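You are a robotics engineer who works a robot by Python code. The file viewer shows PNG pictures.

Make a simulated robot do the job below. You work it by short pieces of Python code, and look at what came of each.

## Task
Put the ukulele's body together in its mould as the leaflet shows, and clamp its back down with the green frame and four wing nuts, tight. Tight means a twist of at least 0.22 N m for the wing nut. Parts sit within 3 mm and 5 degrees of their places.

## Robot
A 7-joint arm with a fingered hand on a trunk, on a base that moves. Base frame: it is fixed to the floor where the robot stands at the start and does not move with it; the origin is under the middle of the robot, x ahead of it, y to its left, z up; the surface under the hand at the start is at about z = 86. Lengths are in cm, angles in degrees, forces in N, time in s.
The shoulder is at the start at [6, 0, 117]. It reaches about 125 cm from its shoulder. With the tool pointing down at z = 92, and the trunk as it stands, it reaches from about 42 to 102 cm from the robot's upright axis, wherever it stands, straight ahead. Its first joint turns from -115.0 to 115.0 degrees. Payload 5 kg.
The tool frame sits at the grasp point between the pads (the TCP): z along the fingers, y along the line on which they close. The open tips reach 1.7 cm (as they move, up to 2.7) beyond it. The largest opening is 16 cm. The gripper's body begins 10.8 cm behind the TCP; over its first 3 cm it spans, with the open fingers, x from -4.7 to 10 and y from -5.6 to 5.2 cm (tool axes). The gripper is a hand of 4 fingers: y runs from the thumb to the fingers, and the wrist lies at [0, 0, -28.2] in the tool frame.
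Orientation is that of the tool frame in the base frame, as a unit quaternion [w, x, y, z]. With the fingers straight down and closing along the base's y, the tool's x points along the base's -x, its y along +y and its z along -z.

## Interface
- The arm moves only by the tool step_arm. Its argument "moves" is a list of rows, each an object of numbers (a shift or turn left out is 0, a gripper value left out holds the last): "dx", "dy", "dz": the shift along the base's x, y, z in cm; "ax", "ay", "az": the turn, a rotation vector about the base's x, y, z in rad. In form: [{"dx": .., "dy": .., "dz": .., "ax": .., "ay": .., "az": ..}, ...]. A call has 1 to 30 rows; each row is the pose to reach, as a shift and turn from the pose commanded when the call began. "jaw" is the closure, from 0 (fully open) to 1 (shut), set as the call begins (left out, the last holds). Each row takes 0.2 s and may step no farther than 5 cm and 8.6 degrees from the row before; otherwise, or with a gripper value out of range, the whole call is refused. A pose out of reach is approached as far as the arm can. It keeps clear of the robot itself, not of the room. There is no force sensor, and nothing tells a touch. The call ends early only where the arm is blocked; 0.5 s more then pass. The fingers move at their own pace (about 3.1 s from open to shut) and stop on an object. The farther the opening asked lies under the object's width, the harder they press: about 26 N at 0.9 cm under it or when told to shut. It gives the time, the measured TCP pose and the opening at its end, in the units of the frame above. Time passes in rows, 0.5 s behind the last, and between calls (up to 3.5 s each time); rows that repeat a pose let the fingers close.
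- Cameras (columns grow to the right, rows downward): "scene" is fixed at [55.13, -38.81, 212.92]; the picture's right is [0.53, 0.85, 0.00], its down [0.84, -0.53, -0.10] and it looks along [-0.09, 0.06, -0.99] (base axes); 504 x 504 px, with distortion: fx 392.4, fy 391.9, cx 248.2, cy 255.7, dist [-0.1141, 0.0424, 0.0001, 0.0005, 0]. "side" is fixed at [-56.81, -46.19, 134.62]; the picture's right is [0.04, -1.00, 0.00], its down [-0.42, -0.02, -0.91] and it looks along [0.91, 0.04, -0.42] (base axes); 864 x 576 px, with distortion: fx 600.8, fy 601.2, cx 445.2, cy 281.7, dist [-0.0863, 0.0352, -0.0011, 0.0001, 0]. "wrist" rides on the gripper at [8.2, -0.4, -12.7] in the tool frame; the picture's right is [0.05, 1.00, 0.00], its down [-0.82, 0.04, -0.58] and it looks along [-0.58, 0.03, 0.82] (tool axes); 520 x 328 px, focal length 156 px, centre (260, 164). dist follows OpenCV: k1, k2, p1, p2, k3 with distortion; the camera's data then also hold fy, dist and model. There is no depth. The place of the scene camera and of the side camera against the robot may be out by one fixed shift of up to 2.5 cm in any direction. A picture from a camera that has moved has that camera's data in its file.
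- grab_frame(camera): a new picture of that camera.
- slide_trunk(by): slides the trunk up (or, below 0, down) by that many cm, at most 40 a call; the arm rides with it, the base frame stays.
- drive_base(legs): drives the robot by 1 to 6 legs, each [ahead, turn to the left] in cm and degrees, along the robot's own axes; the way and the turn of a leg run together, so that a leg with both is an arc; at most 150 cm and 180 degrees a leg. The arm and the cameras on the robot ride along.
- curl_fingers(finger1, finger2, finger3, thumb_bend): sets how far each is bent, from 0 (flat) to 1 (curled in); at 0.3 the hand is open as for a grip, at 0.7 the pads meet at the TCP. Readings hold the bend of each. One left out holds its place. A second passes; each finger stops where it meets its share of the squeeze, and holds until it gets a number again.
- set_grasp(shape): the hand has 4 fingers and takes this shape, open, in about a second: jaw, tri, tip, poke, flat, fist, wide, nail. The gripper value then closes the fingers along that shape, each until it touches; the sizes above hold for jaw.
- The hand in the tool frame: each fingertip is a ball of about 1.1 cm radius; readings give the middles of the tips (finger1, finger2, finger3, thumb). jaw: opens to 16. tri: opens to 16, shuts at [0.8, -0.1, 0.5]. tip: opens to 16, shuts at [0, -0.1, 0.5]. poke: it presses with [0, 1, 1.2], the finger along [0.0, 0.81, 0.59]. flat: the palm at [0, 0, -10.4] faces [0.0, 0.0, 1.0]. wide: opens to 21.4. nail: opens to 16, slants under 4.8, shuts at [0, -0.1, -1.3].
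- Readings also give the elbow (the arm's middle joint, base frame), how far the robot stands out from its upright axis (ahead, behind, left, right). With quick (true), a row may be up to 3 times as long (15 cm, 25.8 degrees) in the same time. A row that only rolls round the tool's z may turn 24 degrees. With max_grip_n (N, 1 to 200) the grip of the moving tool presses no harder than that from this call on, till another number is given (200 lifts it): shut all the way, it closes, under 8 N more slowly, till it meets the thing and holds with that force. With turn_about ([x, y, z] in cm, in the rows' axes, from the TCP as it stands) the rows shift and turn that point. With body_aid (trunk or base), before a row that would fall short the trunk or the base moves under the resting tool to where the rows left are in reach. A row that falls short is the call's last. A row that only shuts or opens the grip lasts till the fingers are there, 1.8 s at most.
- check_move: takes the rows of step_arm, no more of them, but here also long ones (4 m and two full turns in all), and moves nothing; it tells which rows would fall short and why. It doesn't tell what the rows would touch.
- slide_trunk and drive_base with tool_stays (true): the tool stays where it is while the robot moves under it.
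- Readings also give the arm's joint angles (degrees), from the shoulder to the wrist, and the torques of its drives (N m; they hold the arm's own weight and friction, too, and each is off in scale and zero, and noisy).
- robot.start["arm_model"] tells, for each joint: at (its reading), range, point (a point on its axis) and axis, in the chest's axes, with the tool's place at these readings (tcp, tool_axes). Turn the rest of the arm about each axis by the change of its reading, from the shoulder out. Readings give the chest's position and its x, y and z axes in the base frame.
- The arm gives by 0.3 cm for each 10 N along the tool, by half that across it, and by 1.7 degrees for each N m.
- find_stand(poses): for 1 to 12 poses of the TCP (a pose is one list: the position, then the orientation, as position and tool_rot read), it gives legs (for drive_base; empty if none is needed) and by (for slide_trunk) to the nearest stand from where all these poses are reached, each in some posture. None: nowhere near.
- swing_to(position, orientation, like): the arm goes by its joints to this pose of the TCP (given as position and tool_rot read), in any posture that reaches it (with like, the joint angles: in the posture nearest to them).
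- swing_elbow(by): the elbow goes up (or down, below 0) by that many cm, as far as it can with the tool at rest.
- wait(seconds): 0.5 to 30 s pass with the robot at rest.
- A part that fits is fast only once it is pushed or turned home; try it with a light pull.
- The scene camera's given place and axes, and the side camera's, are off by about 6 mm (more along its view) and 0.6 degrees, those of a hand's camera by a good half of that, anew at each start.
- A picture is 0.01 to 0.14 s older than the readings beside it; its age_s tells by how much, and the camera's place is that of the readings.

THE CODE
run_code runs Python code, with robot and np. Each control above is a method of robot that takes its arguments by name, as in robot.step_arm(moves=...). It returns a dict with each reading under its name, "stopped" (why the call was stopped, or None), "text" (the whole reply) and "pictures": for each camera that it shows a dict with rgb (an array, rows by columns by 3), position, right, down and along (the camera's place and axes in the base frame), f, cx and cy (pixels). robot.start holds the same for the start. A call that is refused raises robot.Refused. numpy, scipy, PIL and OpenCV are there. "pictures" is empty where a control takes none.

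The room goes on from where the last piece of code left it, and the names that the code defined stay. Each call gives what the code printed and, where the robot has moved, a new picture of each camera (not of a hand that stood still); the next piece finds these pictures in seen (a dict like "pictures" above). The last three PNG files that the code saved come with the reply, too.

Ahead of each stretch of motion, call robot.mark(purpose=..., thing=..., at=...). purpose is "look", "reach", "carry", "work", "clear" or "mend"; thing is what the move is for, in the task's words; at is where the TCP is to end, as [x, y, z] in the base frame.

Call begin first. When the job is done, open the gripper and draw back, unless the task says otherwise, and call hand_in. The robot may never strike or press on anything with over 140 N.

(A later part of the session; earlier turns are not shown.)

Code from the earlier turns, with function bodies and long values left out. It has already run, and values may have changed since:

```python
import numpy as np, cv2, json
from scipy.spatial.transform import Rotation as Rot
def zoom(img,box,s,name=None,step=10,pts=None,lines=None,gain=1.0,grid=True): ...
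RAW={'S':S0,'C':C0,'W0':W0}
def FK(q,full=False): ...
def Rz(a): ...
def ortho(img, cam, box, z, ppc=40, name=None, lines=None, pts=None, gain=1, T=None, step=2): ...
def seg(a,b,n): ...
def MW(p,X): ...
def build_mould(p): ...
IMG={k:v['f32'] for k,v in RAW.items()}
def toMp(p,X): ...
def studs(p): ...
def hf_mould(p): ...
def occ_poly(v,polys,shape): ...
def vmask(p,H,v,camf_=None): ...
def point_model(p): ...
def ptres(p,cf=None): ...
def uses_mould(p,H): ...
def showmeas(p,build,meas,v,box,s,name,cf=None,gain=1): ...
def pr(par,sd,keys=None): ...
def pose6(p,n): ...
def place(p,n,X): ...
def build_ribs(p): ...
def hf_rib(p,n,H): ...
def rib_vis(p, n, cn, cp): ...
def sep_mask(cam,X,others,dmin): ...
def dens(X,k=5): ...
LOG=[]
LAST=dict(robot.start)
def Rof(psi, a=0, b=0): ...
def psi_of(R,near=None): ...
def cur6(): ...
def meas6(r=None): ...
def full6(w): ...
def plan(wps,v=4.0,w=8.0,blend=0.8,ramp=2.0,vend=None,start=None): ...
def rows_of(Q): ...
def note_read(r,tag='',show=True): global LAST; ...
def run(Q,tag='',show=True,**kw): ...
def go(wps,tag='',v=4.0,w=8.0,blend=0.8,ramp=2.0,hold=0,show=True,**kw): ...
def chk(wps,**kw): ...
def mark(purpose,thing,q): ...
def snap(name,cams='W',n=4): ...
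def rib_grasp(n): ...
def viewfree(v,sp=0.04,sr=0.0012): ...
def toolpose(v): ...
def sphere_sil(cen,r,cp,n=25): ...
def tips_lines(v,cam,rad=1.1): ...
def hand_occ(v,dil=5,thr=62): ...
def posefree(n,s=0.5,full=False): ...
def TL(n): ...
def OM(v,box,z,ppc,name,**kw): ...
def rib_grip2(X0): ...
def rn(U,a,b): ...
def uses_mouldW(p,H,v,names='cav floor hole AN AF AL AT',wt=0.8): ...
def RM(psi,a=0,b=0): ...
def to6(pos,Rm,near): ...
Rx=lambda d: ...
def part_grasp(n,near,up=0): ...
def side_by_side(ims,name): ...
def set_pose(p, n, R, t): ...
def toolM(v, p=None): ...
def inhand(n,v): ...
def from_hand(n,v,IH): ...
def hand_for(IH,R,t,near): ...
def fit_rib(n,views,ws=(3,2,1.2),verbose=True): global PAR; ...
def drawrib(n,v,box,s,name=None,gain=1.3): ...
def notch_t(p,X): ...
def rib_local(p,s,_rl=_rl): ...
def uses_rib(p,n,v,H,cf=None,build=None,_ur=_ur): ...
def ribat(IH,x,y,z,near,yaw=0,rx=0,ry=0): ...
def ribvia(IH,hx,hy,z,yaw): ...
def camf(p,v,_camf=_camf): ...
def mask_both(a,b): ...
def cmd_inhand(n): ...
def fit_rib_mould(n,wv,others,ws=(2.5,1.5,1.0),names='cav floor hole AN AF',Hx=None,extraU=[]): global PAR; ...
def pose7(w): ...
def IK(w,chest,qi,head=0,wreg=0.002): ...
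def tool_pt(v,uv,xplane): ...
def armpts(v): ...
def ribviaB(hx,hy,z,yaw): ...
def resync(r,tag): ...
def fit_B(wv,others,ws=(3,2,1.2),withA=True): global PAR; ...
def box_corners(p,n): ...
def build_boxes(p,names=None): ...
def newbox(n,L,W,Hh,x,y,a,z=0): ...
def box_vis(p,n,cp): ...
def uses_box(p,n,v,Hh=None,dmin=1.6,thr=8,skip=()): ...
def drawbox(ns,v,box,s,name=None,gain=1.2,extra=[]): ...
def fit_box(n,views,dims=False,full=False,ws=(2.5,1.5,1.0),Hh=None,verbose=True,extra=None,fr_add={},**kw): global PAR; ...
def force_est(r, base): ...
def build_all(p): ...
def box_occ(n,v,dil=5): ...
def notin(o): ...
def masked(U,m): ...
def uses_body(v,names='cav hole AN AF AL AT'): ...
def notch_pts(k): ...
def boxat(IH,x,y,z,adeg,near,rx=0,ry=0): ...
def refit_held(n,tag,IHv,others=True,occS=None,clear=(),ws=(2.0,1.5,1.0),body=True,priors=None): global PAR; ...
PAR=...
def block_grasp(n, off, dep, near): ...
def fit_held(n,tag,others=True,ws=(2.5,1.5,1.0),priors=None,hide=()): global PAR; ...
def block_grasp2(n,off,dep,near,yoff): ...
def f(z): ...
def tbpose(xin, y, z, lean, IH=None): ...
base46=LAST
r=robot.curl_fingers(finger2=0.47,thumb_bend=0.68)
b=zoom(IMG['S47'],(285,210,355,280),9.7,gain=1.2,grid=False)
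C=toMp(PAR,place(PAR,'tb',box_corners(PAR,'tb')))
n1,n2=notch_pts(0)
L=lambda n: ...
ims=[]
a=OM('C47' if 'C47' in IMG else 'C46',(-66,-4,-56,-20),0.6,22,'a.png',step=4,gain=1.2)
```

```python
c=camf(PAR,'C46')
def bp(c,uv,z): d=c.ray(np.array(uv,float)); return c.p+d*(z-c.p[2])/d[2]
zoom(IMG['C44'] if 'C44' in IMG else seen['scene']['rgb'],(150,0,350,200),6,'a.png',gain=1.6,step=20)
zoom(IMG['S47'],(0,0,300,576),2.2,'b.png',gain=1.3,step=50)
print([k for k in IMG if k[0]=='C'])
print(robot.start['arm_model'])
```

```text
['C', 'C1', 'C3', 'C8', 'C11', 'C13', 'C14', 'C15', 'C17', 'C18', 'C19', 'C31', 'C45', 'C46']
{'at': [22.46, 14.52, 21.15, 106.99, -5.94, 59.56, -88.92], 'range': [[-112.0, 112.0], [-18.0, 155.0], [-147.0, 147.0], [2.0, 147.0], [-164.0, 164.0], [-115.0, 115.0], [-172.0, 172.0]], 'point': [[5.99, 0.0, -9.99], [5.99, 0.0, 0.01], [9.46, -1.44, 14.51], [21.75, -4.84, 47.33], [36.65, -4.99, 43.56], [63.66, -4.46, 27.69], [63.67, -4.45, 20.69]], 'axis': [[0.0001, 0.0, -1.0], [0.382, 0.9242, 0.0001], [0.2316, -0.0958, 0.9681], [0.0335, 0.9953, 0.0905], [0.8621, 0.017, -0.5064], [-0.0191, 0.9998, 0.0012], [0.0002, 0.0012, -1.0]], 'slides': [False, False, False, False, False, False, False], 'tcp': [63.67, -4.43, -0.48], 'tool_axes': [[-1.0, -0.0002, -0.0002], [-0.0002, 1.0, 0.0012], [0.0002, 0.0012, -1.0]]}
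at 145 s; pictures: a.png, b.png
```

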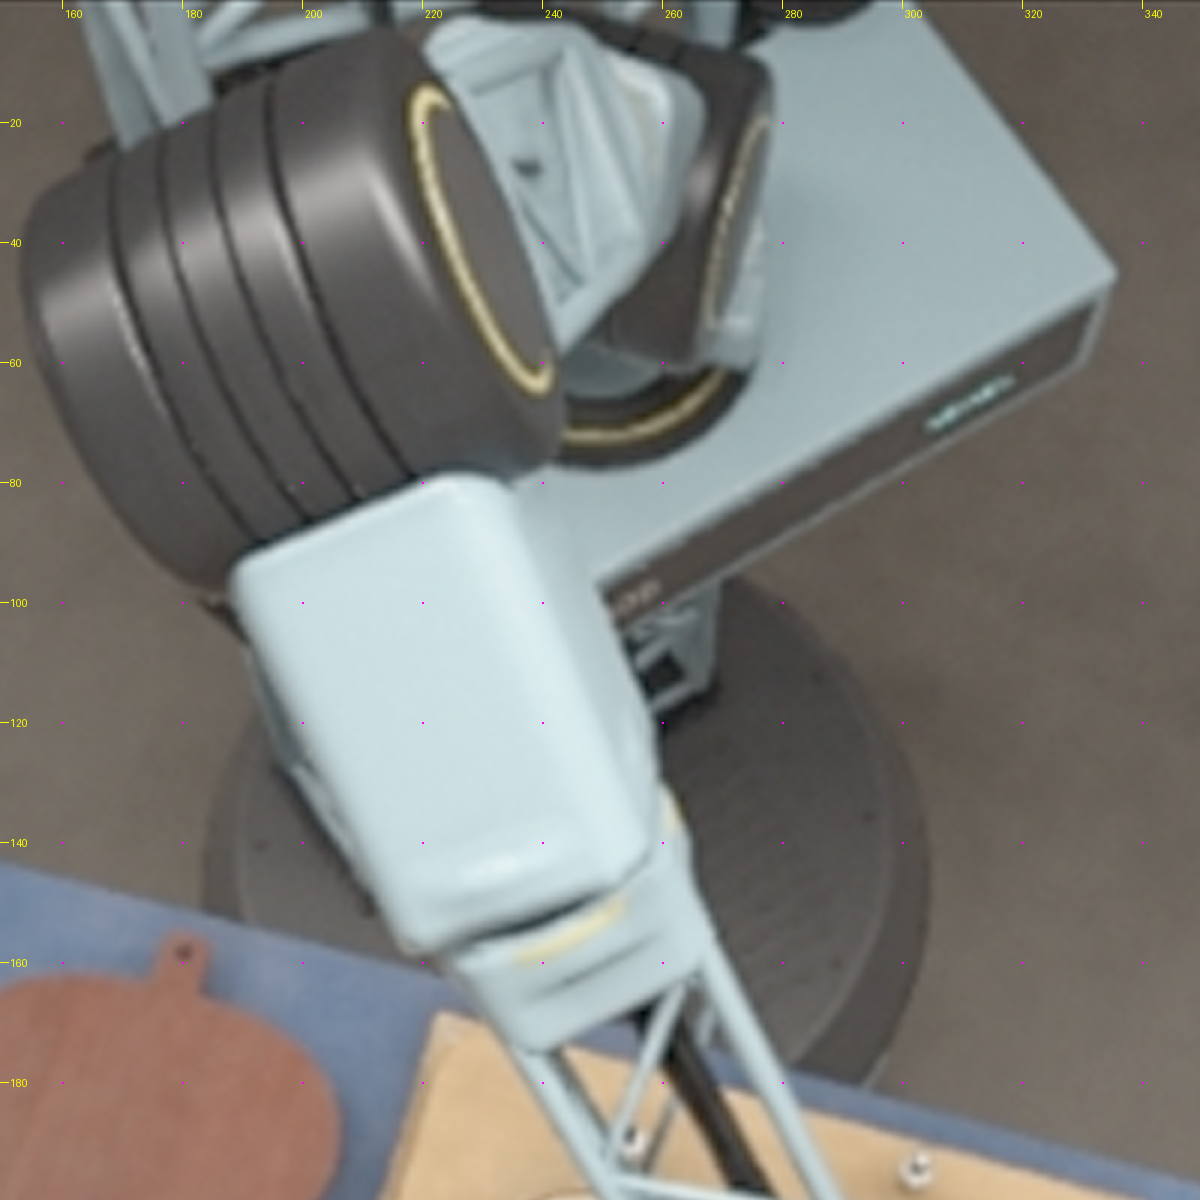

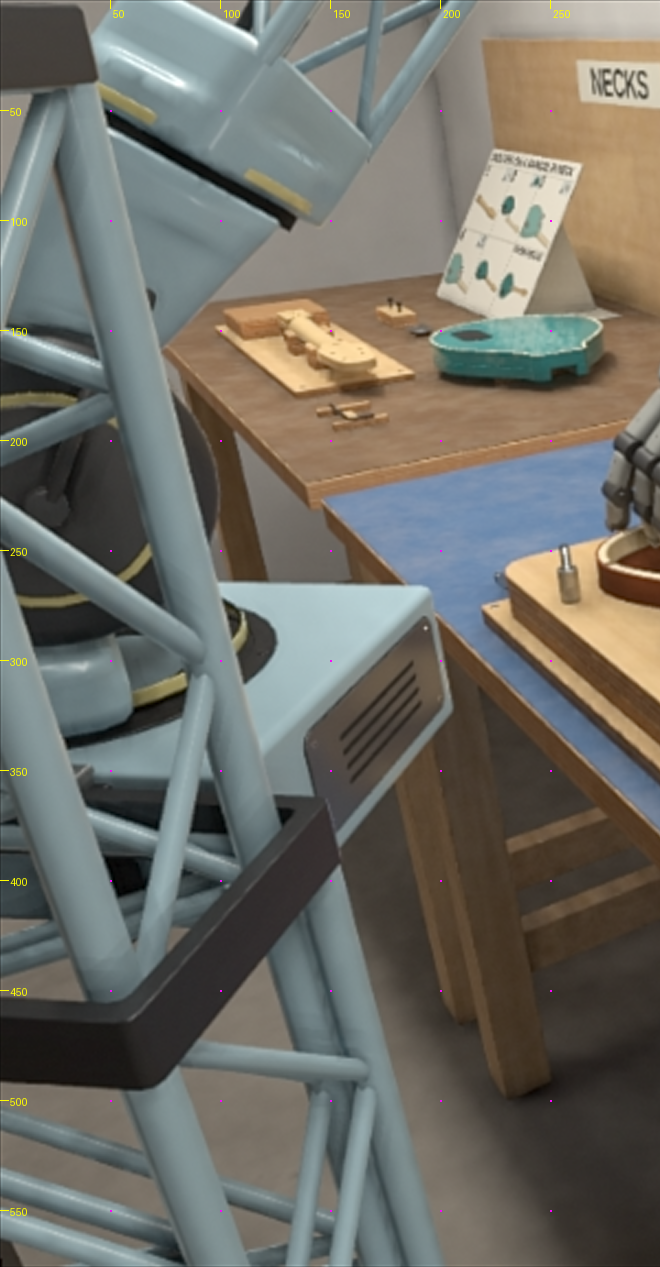

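```python
def segdist(p1,p2,q1,q2):
    a=np.linspace(0,1,101)[:,None]; P=p1+a*(p2-p1); d=q2-q1
    t=np.clip((P-q1)@d/(d@d),0,1)[:,None]; D=np.linalg.norm(P-(q1+t*d),axis=1); return D.min(),a[D.argmin(),0]*np.linalg.norm(p2-p1)
LT=(np.array([-49.5,-39.2,26.1]),np.array([-7.1,-39.9,26.1]))
def stand(ahead,turn,x0=-10.08,y0=-0.12,h0=0.0):
    th=np.radians(turn); ch=ahead*(np.sinc(th/2/np.pi)); return np.array([x0+ch*np.cos(h0+th/2),y0+ch*np.sin(h0+th/2)]),h0+th
def armM(w,xy,head,tz,qi=[45,60,0,50,0,65,-60]):
    chest=np.array([xy[0],xy[1],tz]); q,e=IK(np.array(w,float),chest,qi,head)
    _,_,pts=FK(q,True); P=toMp(PAR,np.array(pts)@Rz(head).T+chest); return q,e,P
for ah,tu in ((10,0),(18,0),(14,-45),(18,-45),(18,-30),(22,-45)):
    xy,hd=stand(ah,tu)
    for tz in (117,127,137,147):
        out=[]
        for w in ([-36,-44.6,0,0,3,0],[-36,-43.7,2.2,0,3,0]):
            q,e,P=armM(w,xy,hd,tz); d,s=segdist(P[5],P[4],*LT); out.append('e%.1f d%.1f s%.0f'%(e,d,s))
        sh=P[1]; 
        print(ah,tu,tz,'sh',sh[:2].round(0),out,q.round(0),'place',np.hypot(*(sh[:2]-[6.6,0])).round(0),'back',np.hypot(*(sh[:2]-[-34.7,0])).round(0),'frame',np.hypot(*(sh[:2]-[42.5,-34])).round(0))
zoom(IMG['S44'],(540,20,760,260),5,'a.png',gain=1.3,step=20,lines=[camf(PAR,'S44').proj(armpts('S44')[4:])],pts=camf(PAR,'S44').proj(armpts('S44')[4:]))
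```

```text
10 0 117 sh [-12.  41.] ['e0.0 d3.6 s6', 'e0.0 d5.6 s4'] [  85.   76.   58.   53.  -58.   77. -172.] place 45.0 back 47.0 frame 93.0
10 0 127 sh [-12.  41.] ['e0.0 d4.0 s6', 'e0.0 d6.0 s4'] [  84.   83.   56.   51.  -61.   72. -172.] place 45.0 back 47.0 frame 93.0
10 0 137 sh [-12.  41.] ['e0.4 d3.7 s5', 'e0.0 d5.9 s4'] [  84.   95.   67.   45.  -77.   73. -172.] place 45.0 back 47.0 frame 93.0
10 0 147 sh [-12.  41.] ['e1.6 d3.9 s3', 'e1.0 d5.7 s3'] [  83.  105.   75.   39.  -90.   71. -172.] place 45.0 back 47.0 frame 93.0
18 0 117 sh [-6. 36.] ['e0.0 d3.9 s6', 'e0.0 d5.8 s4'] [  94.   74.   60.   63.  -61.   75. -172.] place 38.0 back 46.0 frame 85.0
18 0 127 sh [-6. 36.] ['e0.0 d4.4 s5', 'e0.0 d6.2 s3'] [  93.   80.   56.   61.  -63.   69. -172.] place 38.0 back 46.0 frame 85.0
18 0 137 sh [-6. 36.] ['e0.1 d4.0 s6', 'e0.0 d6.3 s3'] [  92.   90.   59.   56.  -71.   68. -172.] place 38.0 back 46.0 frame 85.0
18 0 147 sh [-6. 36.] ['e1.1 d4.2 s4', 'e0.5 d6.0 s3'] [  92.  104.   72.   49.  -90.   70. -172.] place 38.0 back 46.0 frame 85.0
14 -45 117 sh [-18.  34.] ['e0.0 d5.5 s4', 'e0.0 d6.8 s2'] [  35.   59.   33.   76.  -34.   58. -172.] place 41.0 back 38.0 frame 91.0
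14 -45 127 sh [-18.  34.] ['e0.0 d5.9 s4', 'e0.0 d7.0 s2'] [  33.   65.   28.   75.  -34.   51. -172.] place 41.0 back 38.0 frame 91.0
14 -45 137 sh [-18.  34.] ['e0.0 d6.2 s3', 'e0.0 d7.1 s1'] [  31.   74.   25.   70.  -36.   47. -172.] place 41.0 back 38.0 frame 91.0
14 -45 147 sh [-18.  34.] ['e0.0 d6.3 s3', 'e0.0 d7.1 s1'] [  30.   84.   25.   63.  -39.   44. -172.] place 41.0 back 38.0 frame 91.0
18 -45 117 sh [-16.  30.] ['e0.0 d5.8 s4', 'e0.0 d6.9 s2'] [  39.   56.   33.   83.  -35.   55. -172.] place 38.0 back 35.0 frame 87.0
18 -45 127 sh [-16.  30.] ['e0.0 d6.2 s3', 'e0.0 d7.1 s1'] [  35.   63.   27.   81.  -35.   48. -172.] place 38.0 back 35.0 frame 87.0
18 -45 137 sh [-16.  30.] ['e0.0 d6.4 s3', 'e0.0 d7.1 s0'] [  33.   71.   24.   77.  -36.   43. -172.] place 38.0 back 35.0 frame 87.0
18 -45 147 sh [-16.  30.] ['e0.0 d6.5 s3', 'e0.0 d7.1 s0'] [  31.   81.   22.   70.  -38.   40. -172.] place 38.0 back 35.0 frame 87.0
18 -30 117 sh [-12.  31.] ['e0.0 d5.4 s4', 'e0.0 d6.7 s3'] [  58.   60.   39.   78.  -41.   59. -172.] place 37.0 back 38.0 frame 85.0
18 -30 127 sh [-12.  31.] ['e0.0 d5.9 s4', 'e0.0 d7.0 s2'] [  55.   66.   34.   77.  -41.   53. -172.] place 37.0 back 38.0 frame 85.0
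18 -30 137 sh [-12.  31.] ['e0.0 d6.1 s3', 'e0.0 d7.1 s1'] [  53.   74.   30.   72.  -43.   48. -172.] place 37.0 back 38.0 frame 85.0
18 -30 147 sh [-12.  31.] ['e0.0 d6.2 s3', 'e0.0 d7.1 s1'] [  51.   84.   29.   65.  -46.   45. -172.] place 37.0 back 38.0 frame 85.0
22 -45 117 sh [-14.  27.] ['e0.0 d5.9 s4', 'e0.0 d7.0 s2'] [  42.   54.   34.   88.  -36.   52. -172.] place 34.0 back 33.0 frame 83.0
22 -45 127 sh [-14.  27.] ['e0.0 d6.3 s3', 'e0.0 d7.1 s1'] [  38.   60.   27.   87.  -36.   45. -172.] place 34.0 back 33.0 frame 83.0
22 -45 137 sh [-14.  27.] ['e0.0 d6.6 s2', 'e0.0 d7.1 s0'] [  35.   68.   22.   83.  -36.   39. -172.] place 34.0 back 33.0 frame 83.0
22 -45 147 sh [-14.  27.] ['e0.0 d6.7 s2', 'e0.0 d7.1 s0'] [  33.   78.   20.   76.  -38.   36. -172.] place 34.0 back 33.0 frame 83.0
at 145 s; pictures: a.png
```

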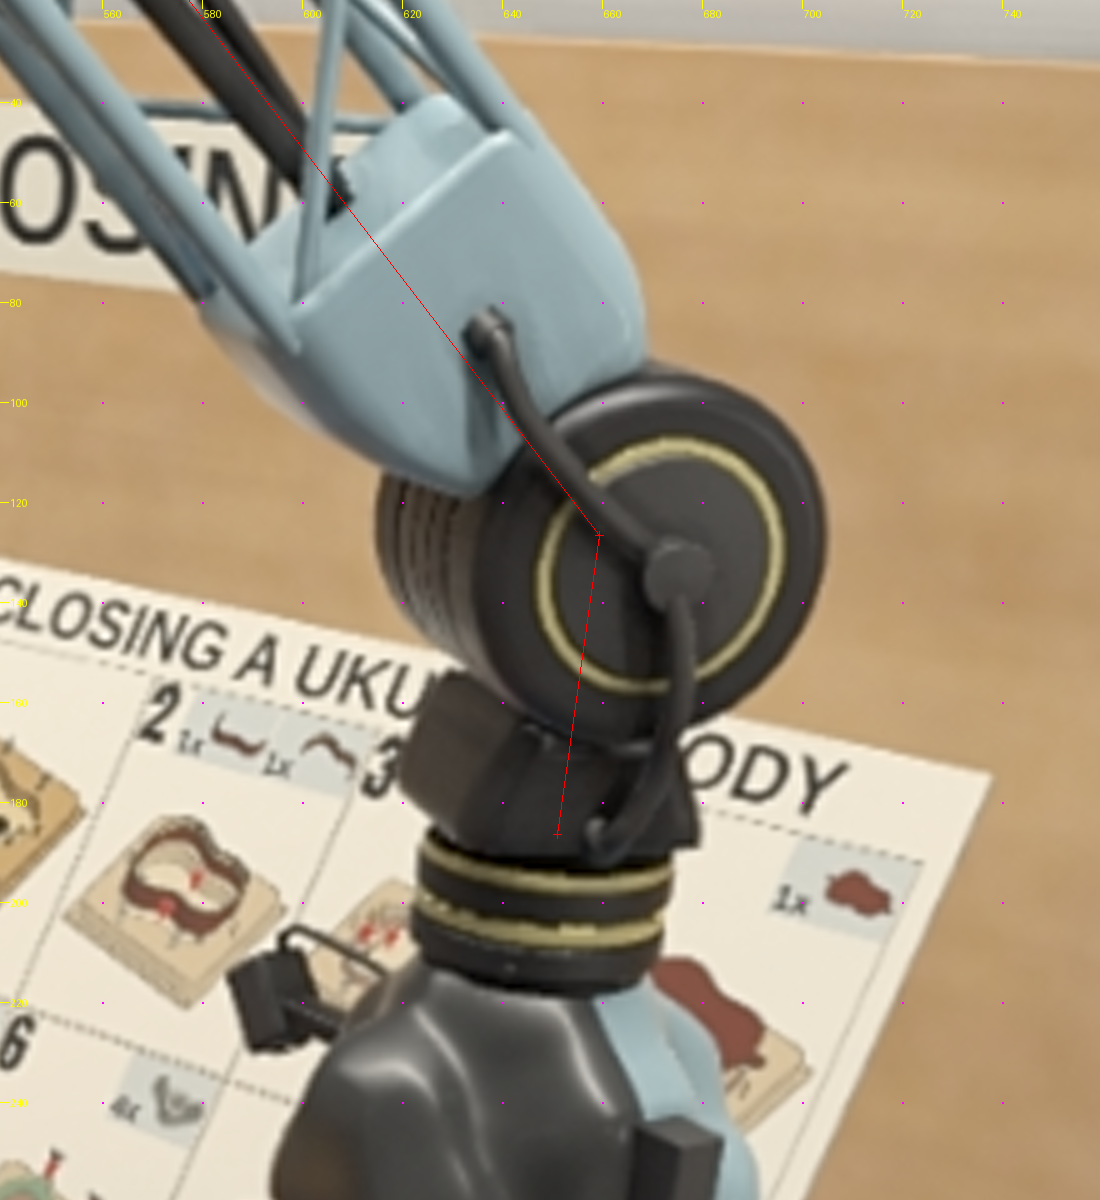

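```python
def quat_of(R):
    x,y,z,w=Rot.from_matrix(R).as_quat(); return [float(w),float(x),float(y),float(z)]
def P7(w): return [float(a) for a in MW(PAR,np.array(w[:3],float))]+quat_of(Rof(*w[3:]))
sets={'brace':[[-36,-44.6,0,-8,3,0],[-60,-43,5,-28,0,0],[6.6,0,7,-90,0,0]],
'back':[[-34.7,-1.5,1.5,90,0,0],[-2.5,0,9,0,0,0]],
'frame':[[42.5,-34,1.5,0,0,0],[-2.5,0,12,0,0,0]],
'nuts':[[-7.5,11.4,11,0,0,0],[7,13.9,11,0,0,0],[-56.7,10.8,1.5,0,0,0],[26.5,12.2,1.5,0,0,0],[7,-13.9,11,0,0,0]]}
for k,v in sets.items():
    print(k,robot.find_stand(poses=[P7(w) for w in v])['text'][:300])
print('all',robot.find_stand(poses=[P7(w) for v in sets.values() for w in v])['text'][:300])
sh=toMp(PAR,np.array([-4.08,-0.12,117]))
for d in (36,32,28,24):
    w=[sh[0]+d*np.cos(np.radians(-60)),sh[1]+d*np.sin(np.radians(-60)),11,-60,0,0]
    r=robot.check_move(moves=rows_of(np.array([w]))); print(d,r['text'][:400])
```

```text
brace legs: [[0.0, -45.0], [21.21, 0.0], [0.0, 30.0]]
by: 0.0
back legs: []
by: 0.0
frame legs: [[0.0, 14.0], [30.92, 0.0], [0.0, -14.0]]
by: 0.0
nuts legs: []
by: 0.0
all legs: None
by: None
36 every row is in reach
fingertips at the last pose, as now bent (base frame): [[29.1, -5.4, 96.3], [32.0, -6.1, 96.5], [35.6, -4.9, 96.6], [29.6, -13.1, 96.8]]
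32 would fall short: row 1 (row 1: joint 4 at its end (1 is at the shoulder); short by 3.0 cm and 7.0 degrees; the last pose is in reach with the trunk moved by -10.0 cm; with body_aid the robot looks for a place from which the rows are in reach)
fingertips at the last pose, as now bent (base frame): [[25.3, -4.2, 96.3], [28.2, -4.8, 96.5], [31.8, -3.6, 96.6], [25.9, -11.9, 96.8]]
28 would fall short: row 1 (row 1: joint 4 at its end (1 is at the shoulder); short by 7.4 cm and 15.0 degrees; the last pose is in reach with the trunk moved by -20.0 cm; with body_aid the robot looks for a place from which the rows are in reach)
fingertips at the last pose, as now bent (base frame): [[21.5, -2.9, 96.3], [24.4, -3.6, 96.5], [28.0, -2.3, 96.6], [22.1, -10.6, 96.8]]
24 would fall short: row 1 (row 1: joint 4 at its end (1 is at the shoulder); short by 11.4 cm and 20.0 degrees; the last pose is in reach with the trunk moved by -20.0 cm; with body_aid the robot looks for a place from which the rows are in reach)
fingertips at the last pose, as now bent (base frame): [[17.7, -1.6, 96.3], [20.6, -2.3, 96.5], [24.2, -1.1, 96.6], [18.3, -9.3, 96.8]]
at 145 s; pictures: scene, wrist, side
```

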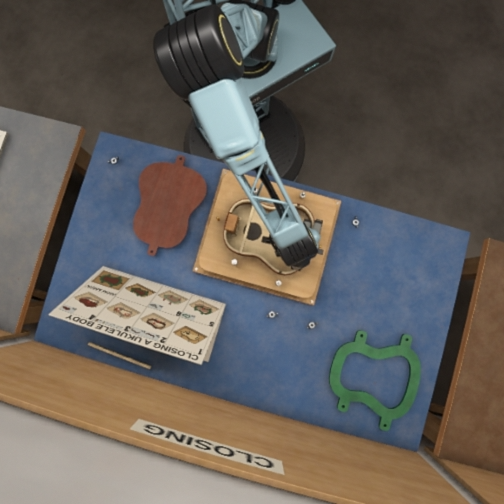

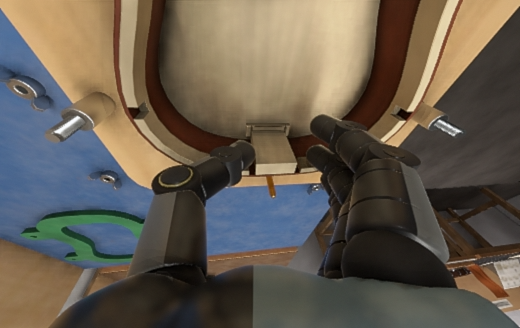

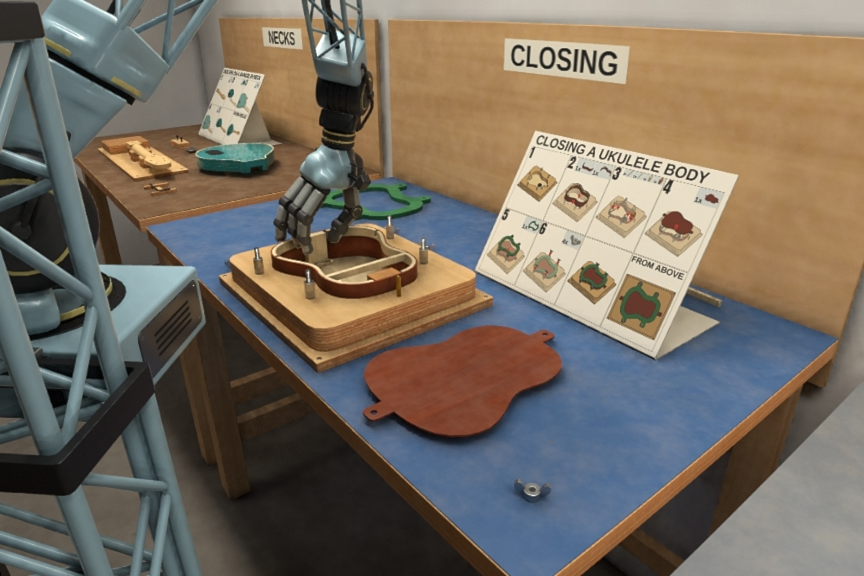

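```python
Ws=[k for k in RAW if k[0]=='W' and 'read' in RAW[k]]
print([(k,RAW[k]['read']['shape'],RAW[k]['read']['fingertips'][3][1]) for k in Ws])
def tool_ortho(v,xplane,box=(-12,14,-13,3),ppc=30,name=None,gain=1.7):
    c=camf(PAR,v); Rt,tt=toolM(v)
    T=lambda X: MW(PAR,np.stack([np.full_like(X[...,0],xplane),X[...,0],-X[...,1]],-1)@Rt.T+tt)
    return ortho(IMG[v],c,(box[0],box[1],-box[3],-box[2]),0,ppc,name,T=T,step=1,gain=gain)
ims=[tool_ortho(v,1.3,(-12,1,-12,3),38) for v in ('W0','W43' if 'W43' in IMG else 'W44','W47')]
side_by_side(ims,'a.png')
```

```text
[('W0', 'jaw', -9.22), ('W1', 'jaw', -3.63), ('W2', 'jaw', -1.86), ('W3', 'jaw', -0.79), ('W4', 'jaw', -3.48), ('W5', 'jaw', -1.49), ('W6', 'jaw', -1.49), ('W7', 'jaw', -1.49), ('W8', 'jaw', -1.49), ('W9', 'jaw', -1.49), ('W10', 'jaw', -1.43), ('W11', 'jaw', -3.19), ('W12', 'jaw', -1.46), ('W13', 'jaw', -1.46), ('W14', 'jaw', -1.46), ('W15', 'jaw', -1.46), ('W16', 'jaw', -1.46), ('W17', 'jaw', -1.57), ('W18', 'jaw', -3.18), ('W19', 'jaw', -0.98), ('W20', 'nail', -2.21), ('W21', 'nail', -2.21), ('W22', 'nail', -2.21), ('W23', 'nail', -2.21), ('W24', 'nail', -1.65), ('W25', 'nail', -1.65), ('W26', 'nail', -1.65), ('W27', 'nail', -1.65), ('W28', 'nail', -1.65), ('W29', 'nail', -1.65), ('W31', 'nail', -2.41), ('W32', 'fingers', -3.9), ('W33', 'fingers', -2.89), ('W34', 'fingers', -2.89), ('W35', 'fingers', -2.89), ('W36', 'fingers', -2.89), ('W37', 'fingers', -2.89), ('W38', 'fingers', -2.89), ('W39', 'fingers', -4.01), ('W40', 'fingers', -2.69), ('W41', 'fingers', -3.12), ('W42', 'fingers', -3.12), ('W43', 'fingers', -3.12), ('W44', 'fingers', -1.27), ('W45', 'fingers', -1.27), ('W46', 'fingers', -1.13), ('W47', 'fingers', -1.72)]
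at 145 s; pictures: a.png
```

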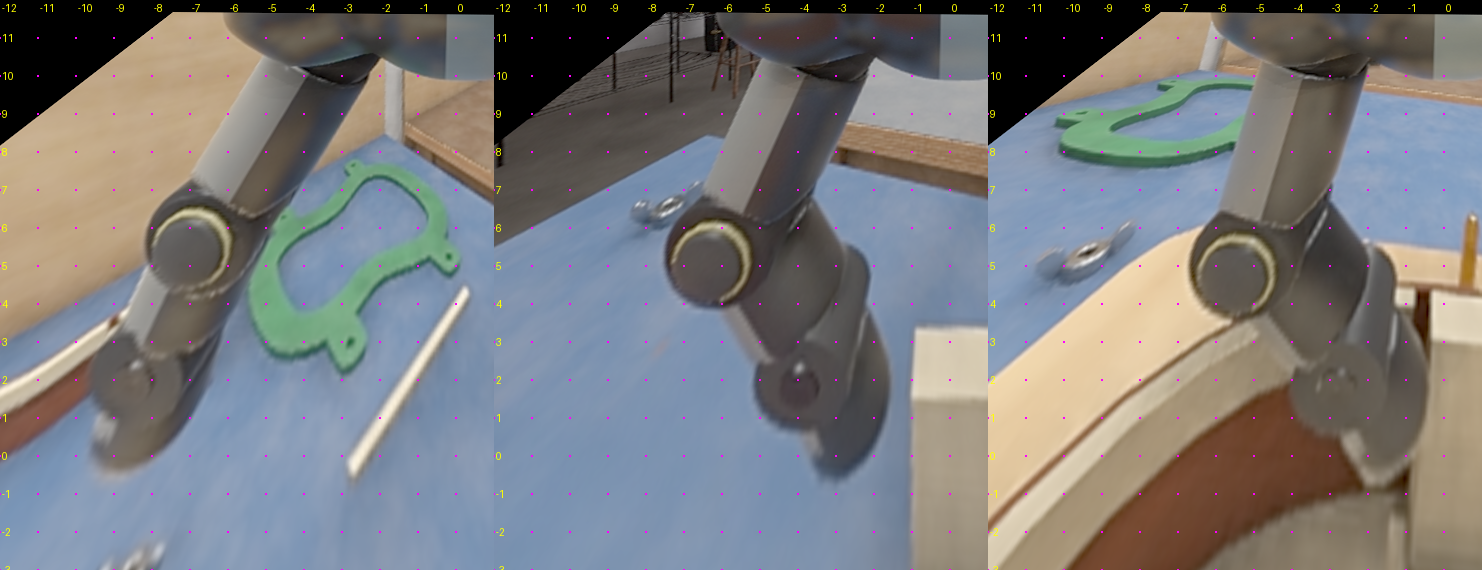

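```python
c0=cur6()
mark('clear','tail block',[6,3,19])
Q=plan([list(c0+[-0.1,-0.05,3.2,0,0,0]),list(c0+[-1,0.5,7,3,-2,3]),[6,3,19,15,0,0]],v=2.6,w=6,blend=0.5,ramp=2)
print(Q.round(1))
r=run(Q,'up from tail')
snap('48','WS')
mark('reach','long brace',[-33,-44,2.3])
r=robot.drive_base(legs=[[13.5,-45]]); print(r['text']); resync(r,'drive A')
```

```text
[[10.8 -1.6  8.4  0.8  7.4 -8.4]
 [10.7 -1.6 10.2  0.9  7.3 -8.3]
 [10.4 -1.4 12.4  2.   6.6 -7.2]
 [ 9.7 -0.9 14.6  4.2  5.3 -5.4]
 [ 8.6  0.3 16.2  7.6  3.6 -3.6]
 [ 7.3  1.6 17.6 11.3  1.8 -1.8]
 [ 6.3  2.7 18.7 14.1  0.4 -0.4]
 [ 6.   3.  19.  15.   0.   0. ]]
up from tail t146.8 M [ 5.97  2.8  19.06 14.91  0.06 -0.25] err [-0.03 -0.2   0.06 -0.09  0.06 -0.25] gap 6.25 q [54.7, 19.2, 41.3, 121.9, -17.8, 44.7, -148.9] tau [-1.52, -21.8, 3.99, -10.64, -0.65, 0.49, 0.29] 
t: 149.3
position: [29.06, -55.89, 105.17]
tool_rot: [0.001, -0.099, 0.995, 0.002]
finger_gap: 6.25
shape: fingers
bend: [0.48, 0.47, 0.35, 0.68]
fingertips: [[3.03, 5.38, 0.93], [-0.04, 5.68, 0.54], [-3.0, 8.04, 0.58], [-0.02, -1.72, 0.43]]
joint angles: [54.8, 19.1, 41.4, 121.9, -17.6, 44.9, -149.0]
joint torques: [-1.05, -22.66, 2.76, -10.26, -0.74, 0.4, 0.12]
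elbow: [5.86, -28.98, 162.87]
trunk travel left (down, up): [-52.5, 46.5]
robot x, y, heading: [2.21, -5.29, -45.3]
stands out: [61.9, 31.0, 35.0, 35.0]
chest position: [2.25, -5.02, 117.03]
chest axes: [[0.7045, -0.7097, 0.0002], [0.7097, 0.7045, -0.0002], [0.0, 0.0003, 1.0]]
drive A t149.3 M [-31.78 -15.86  19.11 -30.19   0.12  -0.23] err [0. 0. 0. 0. 0. 0.] gap 6.25 q [54.8, 19.1, 41.4, 121.9, -17.6, 44.9, -149.0] tau [-1.05, -22.66, 2.76, -10.26, -0.74, 0.4, 0.12] 
[2.21, -5.29, -45.3] [2.25, -5.02, 117.03]
at 149 s; pictures: scene, wrist, side
```

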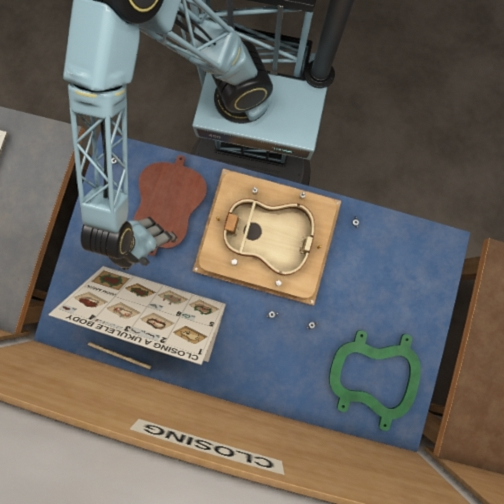

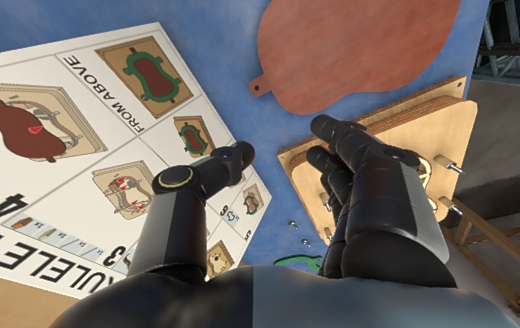

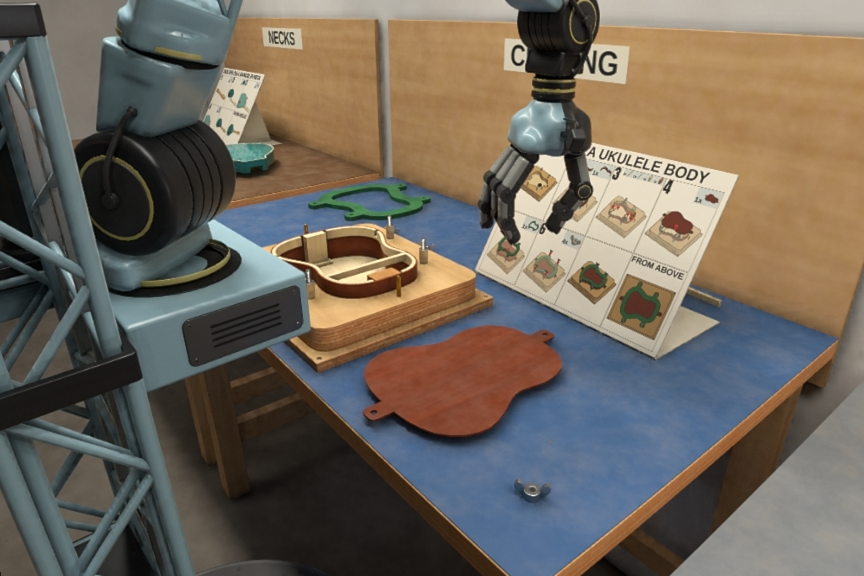

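```python
snap('49','WSC'); hand_occ('W49'); viewfree('W49')
c=camf(PAR,'W49'); cv_=build_mould(PAR)
L=[(c.proj(X),(255,0,0)) for k,X in cv_.items() if (((X-c.p)@c.R[2])>3).all()]
LF=np.array([[-49.5,-24.0,0],[-49.5,-39.2,26.1],[-7.1,-39.9,26.1],[-7.1,-24.7,0],[-49.5,-24.0,0]])
for a_,b_ in zip(LF[:-1],LF[1:]):
    X=MW(PAR,seg(a_,b_,30)); X=X[((X-c.p)@c.R[2])>3]
    if len(X)>1: L.append((c.proj(X),(0,255,0)))
L.append((c.proj(MW(PAR,seg(np.array([-34.67,-15.16,1.3]),np.array([-34.7,5,1.3]),5))),(0,255,255)))
zoom(IMG['W49'],(0,0,520,328),2.8,'a.png',lines=L,grid=False)
wps=[[-50,-18,18,-32,0,0],[-60,-28,14,-34,0,0],[-61,-41.5,7,-34,0,0]]
Q=chk(wps,v=4,w=6,blend=0.9); print(Q.round(1))
st=np.array(wps[-1],float)
Q2=chk(wps+[[-60,-44,4,-30,0,0],[-45,-44.2,3.8,-26,0,0],[-33,-44.2,3.8,-25,0,0],[-33,-44.2,2.2,-25,0,0],[-30,-42.5,2.5,-20,4,0],[-30,-44.6,0,-7,3,0]])
```

```text
14 rows: every row is in reach
[[-32.8 -16.   19.  -30.3   0.1  -0.2]
 [-35.7 -16.3  18.9 -30.6   0.1  -0.2]
 [-39.6 -16.8  18.6 -31.    0.1  -0.1]
 [-43.5 -17.3  18.4 -31.4   0.   -0.1]
 [-47.4 -18.   18.  -31.8   0.   -0. ]
 [-50.9 -19.6  17.4 -32.3   0.   -0. ]
 [-53.9 -22.   16.4 -32.8   0.   -0. ]
 [-56.6 -24.7  15.3 -33.3   0.   -0. ]
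 [-58.8 -27.7  14.  -33.7   0.   -0. ]
 [-60.  -31.   12.4 -34.    0.    0. ]
 [-60.5 -34.5  10.6 -34.    0.    0. ]
 [-60.7 -38.    8.8 -34.    0.    0. ]
 [-60.9 -40.6   7.5 -34.    0.    0. ]
 [-61.  -41.5   7.  -34.    0.    0. ]]
24 rows: every row is in reach
at 149 s; pictures: scene, wrist, side, a.png
```

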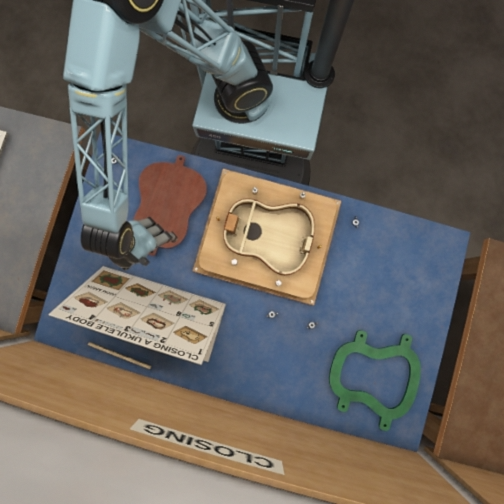

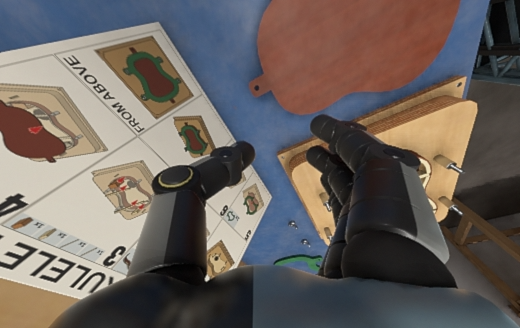

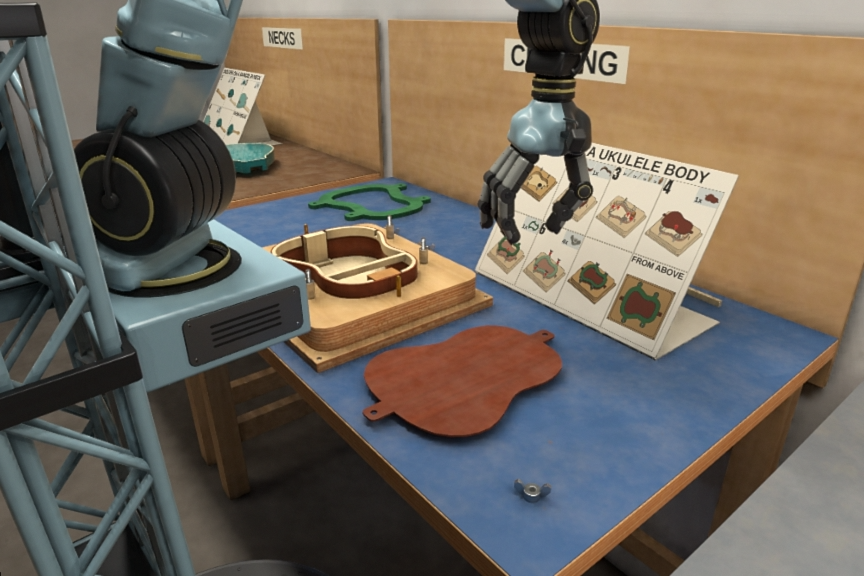

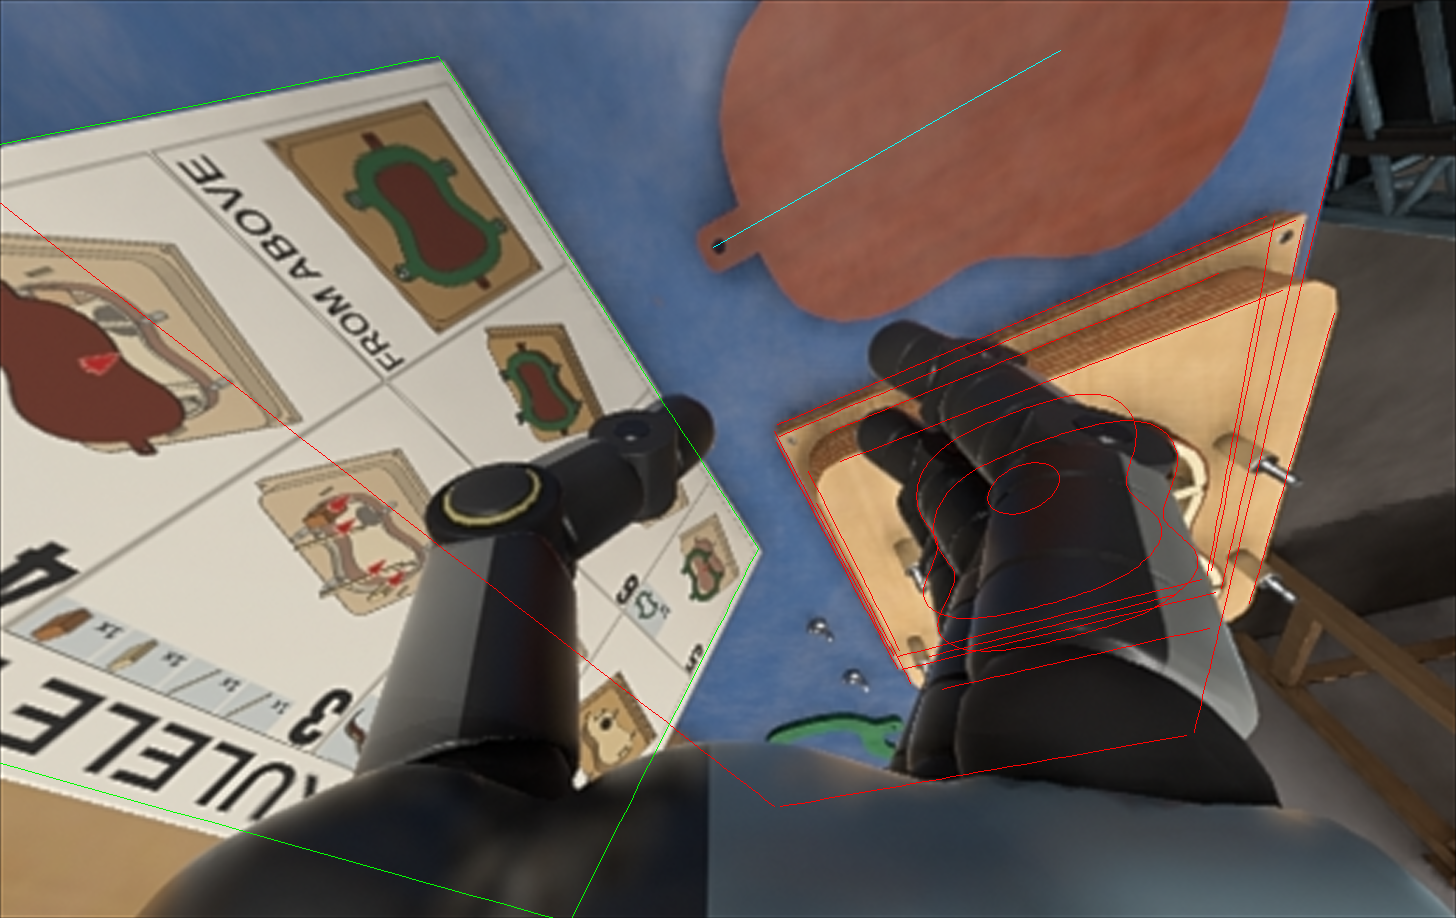

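```python
r=robot.set_grasp(shape='jaw'); note_read(r,'jaw'); print(r['fingertips'])
r=go([[-50,-18,18,-32,0,0],[-60,-28,14,-33,0,0],[-61,-42.5,5.5,-32,0,0]],'entry',v=4,w=6,blend=0.9,hold=1,jaw=0.13)
print(r['fingertips'])
snap('50','WSC'); hand_occ('W50'); viewfree('W50')
def leaf_lines(c):
    L=[]
    for a_,b_ in list(zip(LF[:-1],LF[1:]))+[(np.array([-49.5,-24,0]),np.array([-49.7,-43.2,0])),(np.array([-49.7,-43.2,0]),np.array([-7.3,-43.7,0])),(np.array([-64.8,-53.9,0]),np.array([64,-53.9,0]))]:
        X=MW(PAR,seg(a_,b_,60)); X=X[((X-c.p)@c.R[2])>2]
        if len(X)>1: L.append((c.proj(X),(0,255,0)))
    return L
drawbox(['lb'],'W50',(0,0,520,328),2.8,'a.png',extra=leaf_lines(camf(PAR,'W50')))
```

```text
jaw t150.2 M [-31.78 -15.88  19.08 -30.07   0.12  -0.23] err [-0.01 -0.02 -0.03  0.11  0.    0.  ] gap 15.97 q [54.7, 19.1, 41.4, 121.9, -17.6, 44.9, -148.9] tau [-1.38, -22.2, 4.85, -10.14, -0.52, 0.52, 0.14] 
[[2.96, 8.87, 0.64], [0.0, 9.03, 0.74], [-3.0, 8.99, 0.59], [-0.06, -8.87, 0.59]]
entry t153.9 M [-60.83 -42.51   5.57 -32.04  -0.02   0.16] err [ 0.17 -0.01  0.07 -0.04 -0.02  0.16] gap 13.92 q [45.8, 62.8, 28.6, 59.2, -28.6, 64.1, -163.0] tau [-0.71, -49.18, 6.93, -11.4, -0.68, 0.29, 0.26] 
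[[3.0, 8.04, 0.64], [0.04, 8.0, 0.69], [-2.99, 7.95, 0.76], [0.03, -8.24, 0.43]]
at 154 s; pictures: scene, wrist, side, a.png
```

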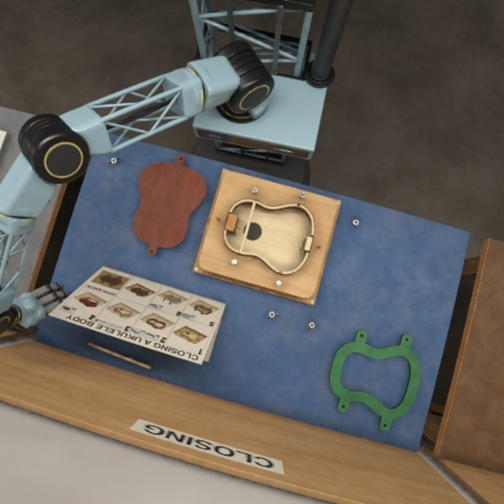

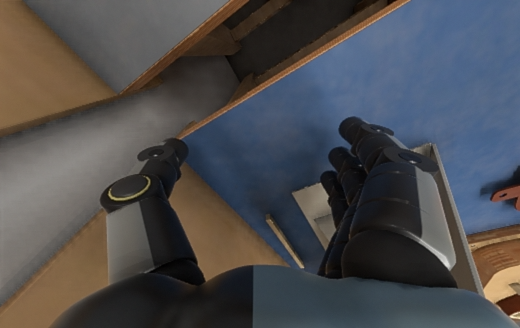

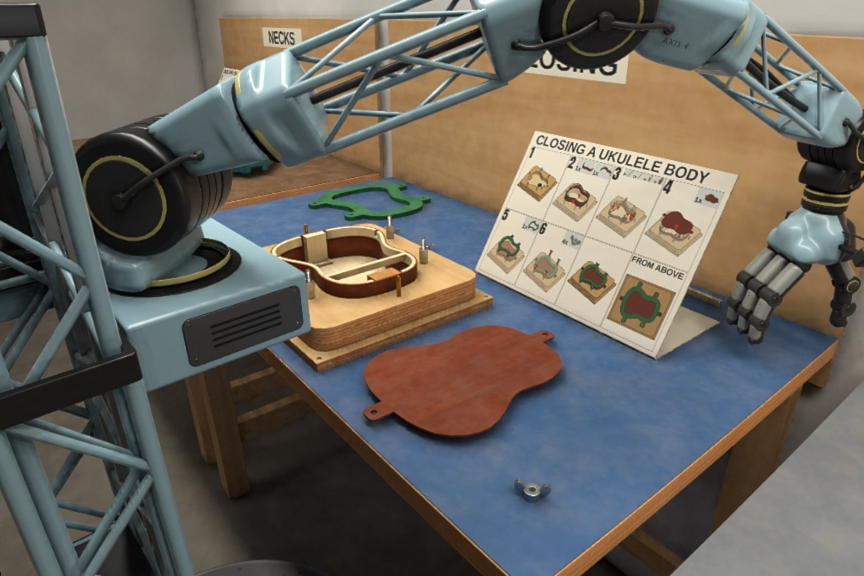

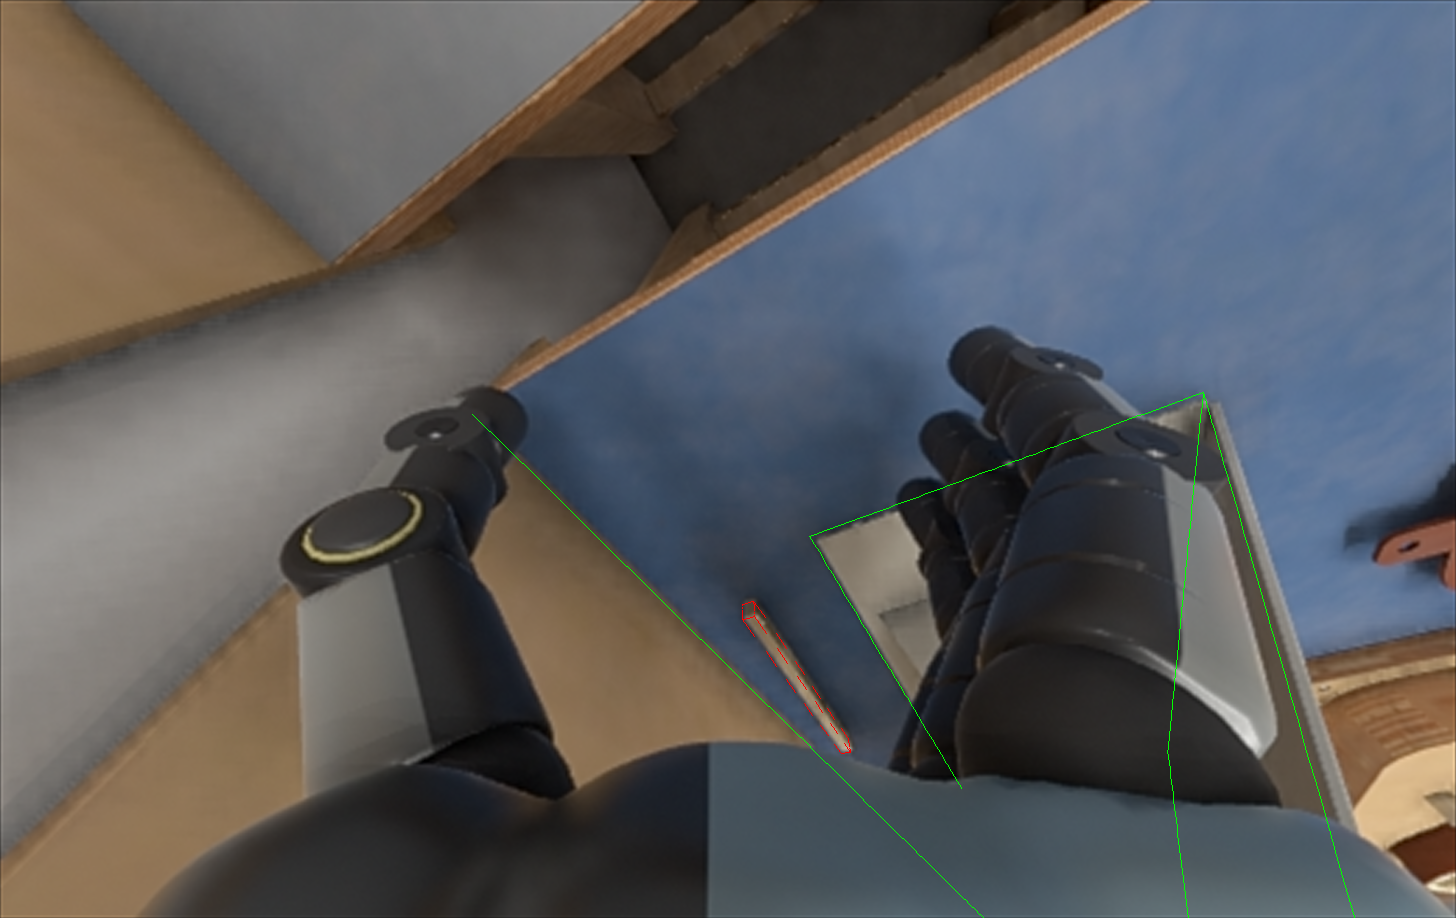

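```python
a=zoom(IMG['W50'],(255,170,355,280),8,gain=1.5,step=10)
b=OM('W50',(-54,-22,-56,-30),0.2,26,None,step=2,gain=1.4)
side_by_side([a,b],'a.png')
zoom(IMG['S'],(190,55,300,160),9,'b.png',gain=1.3,grid=False)
```

```text
at 154 s; pictures: a.png, b.png
```

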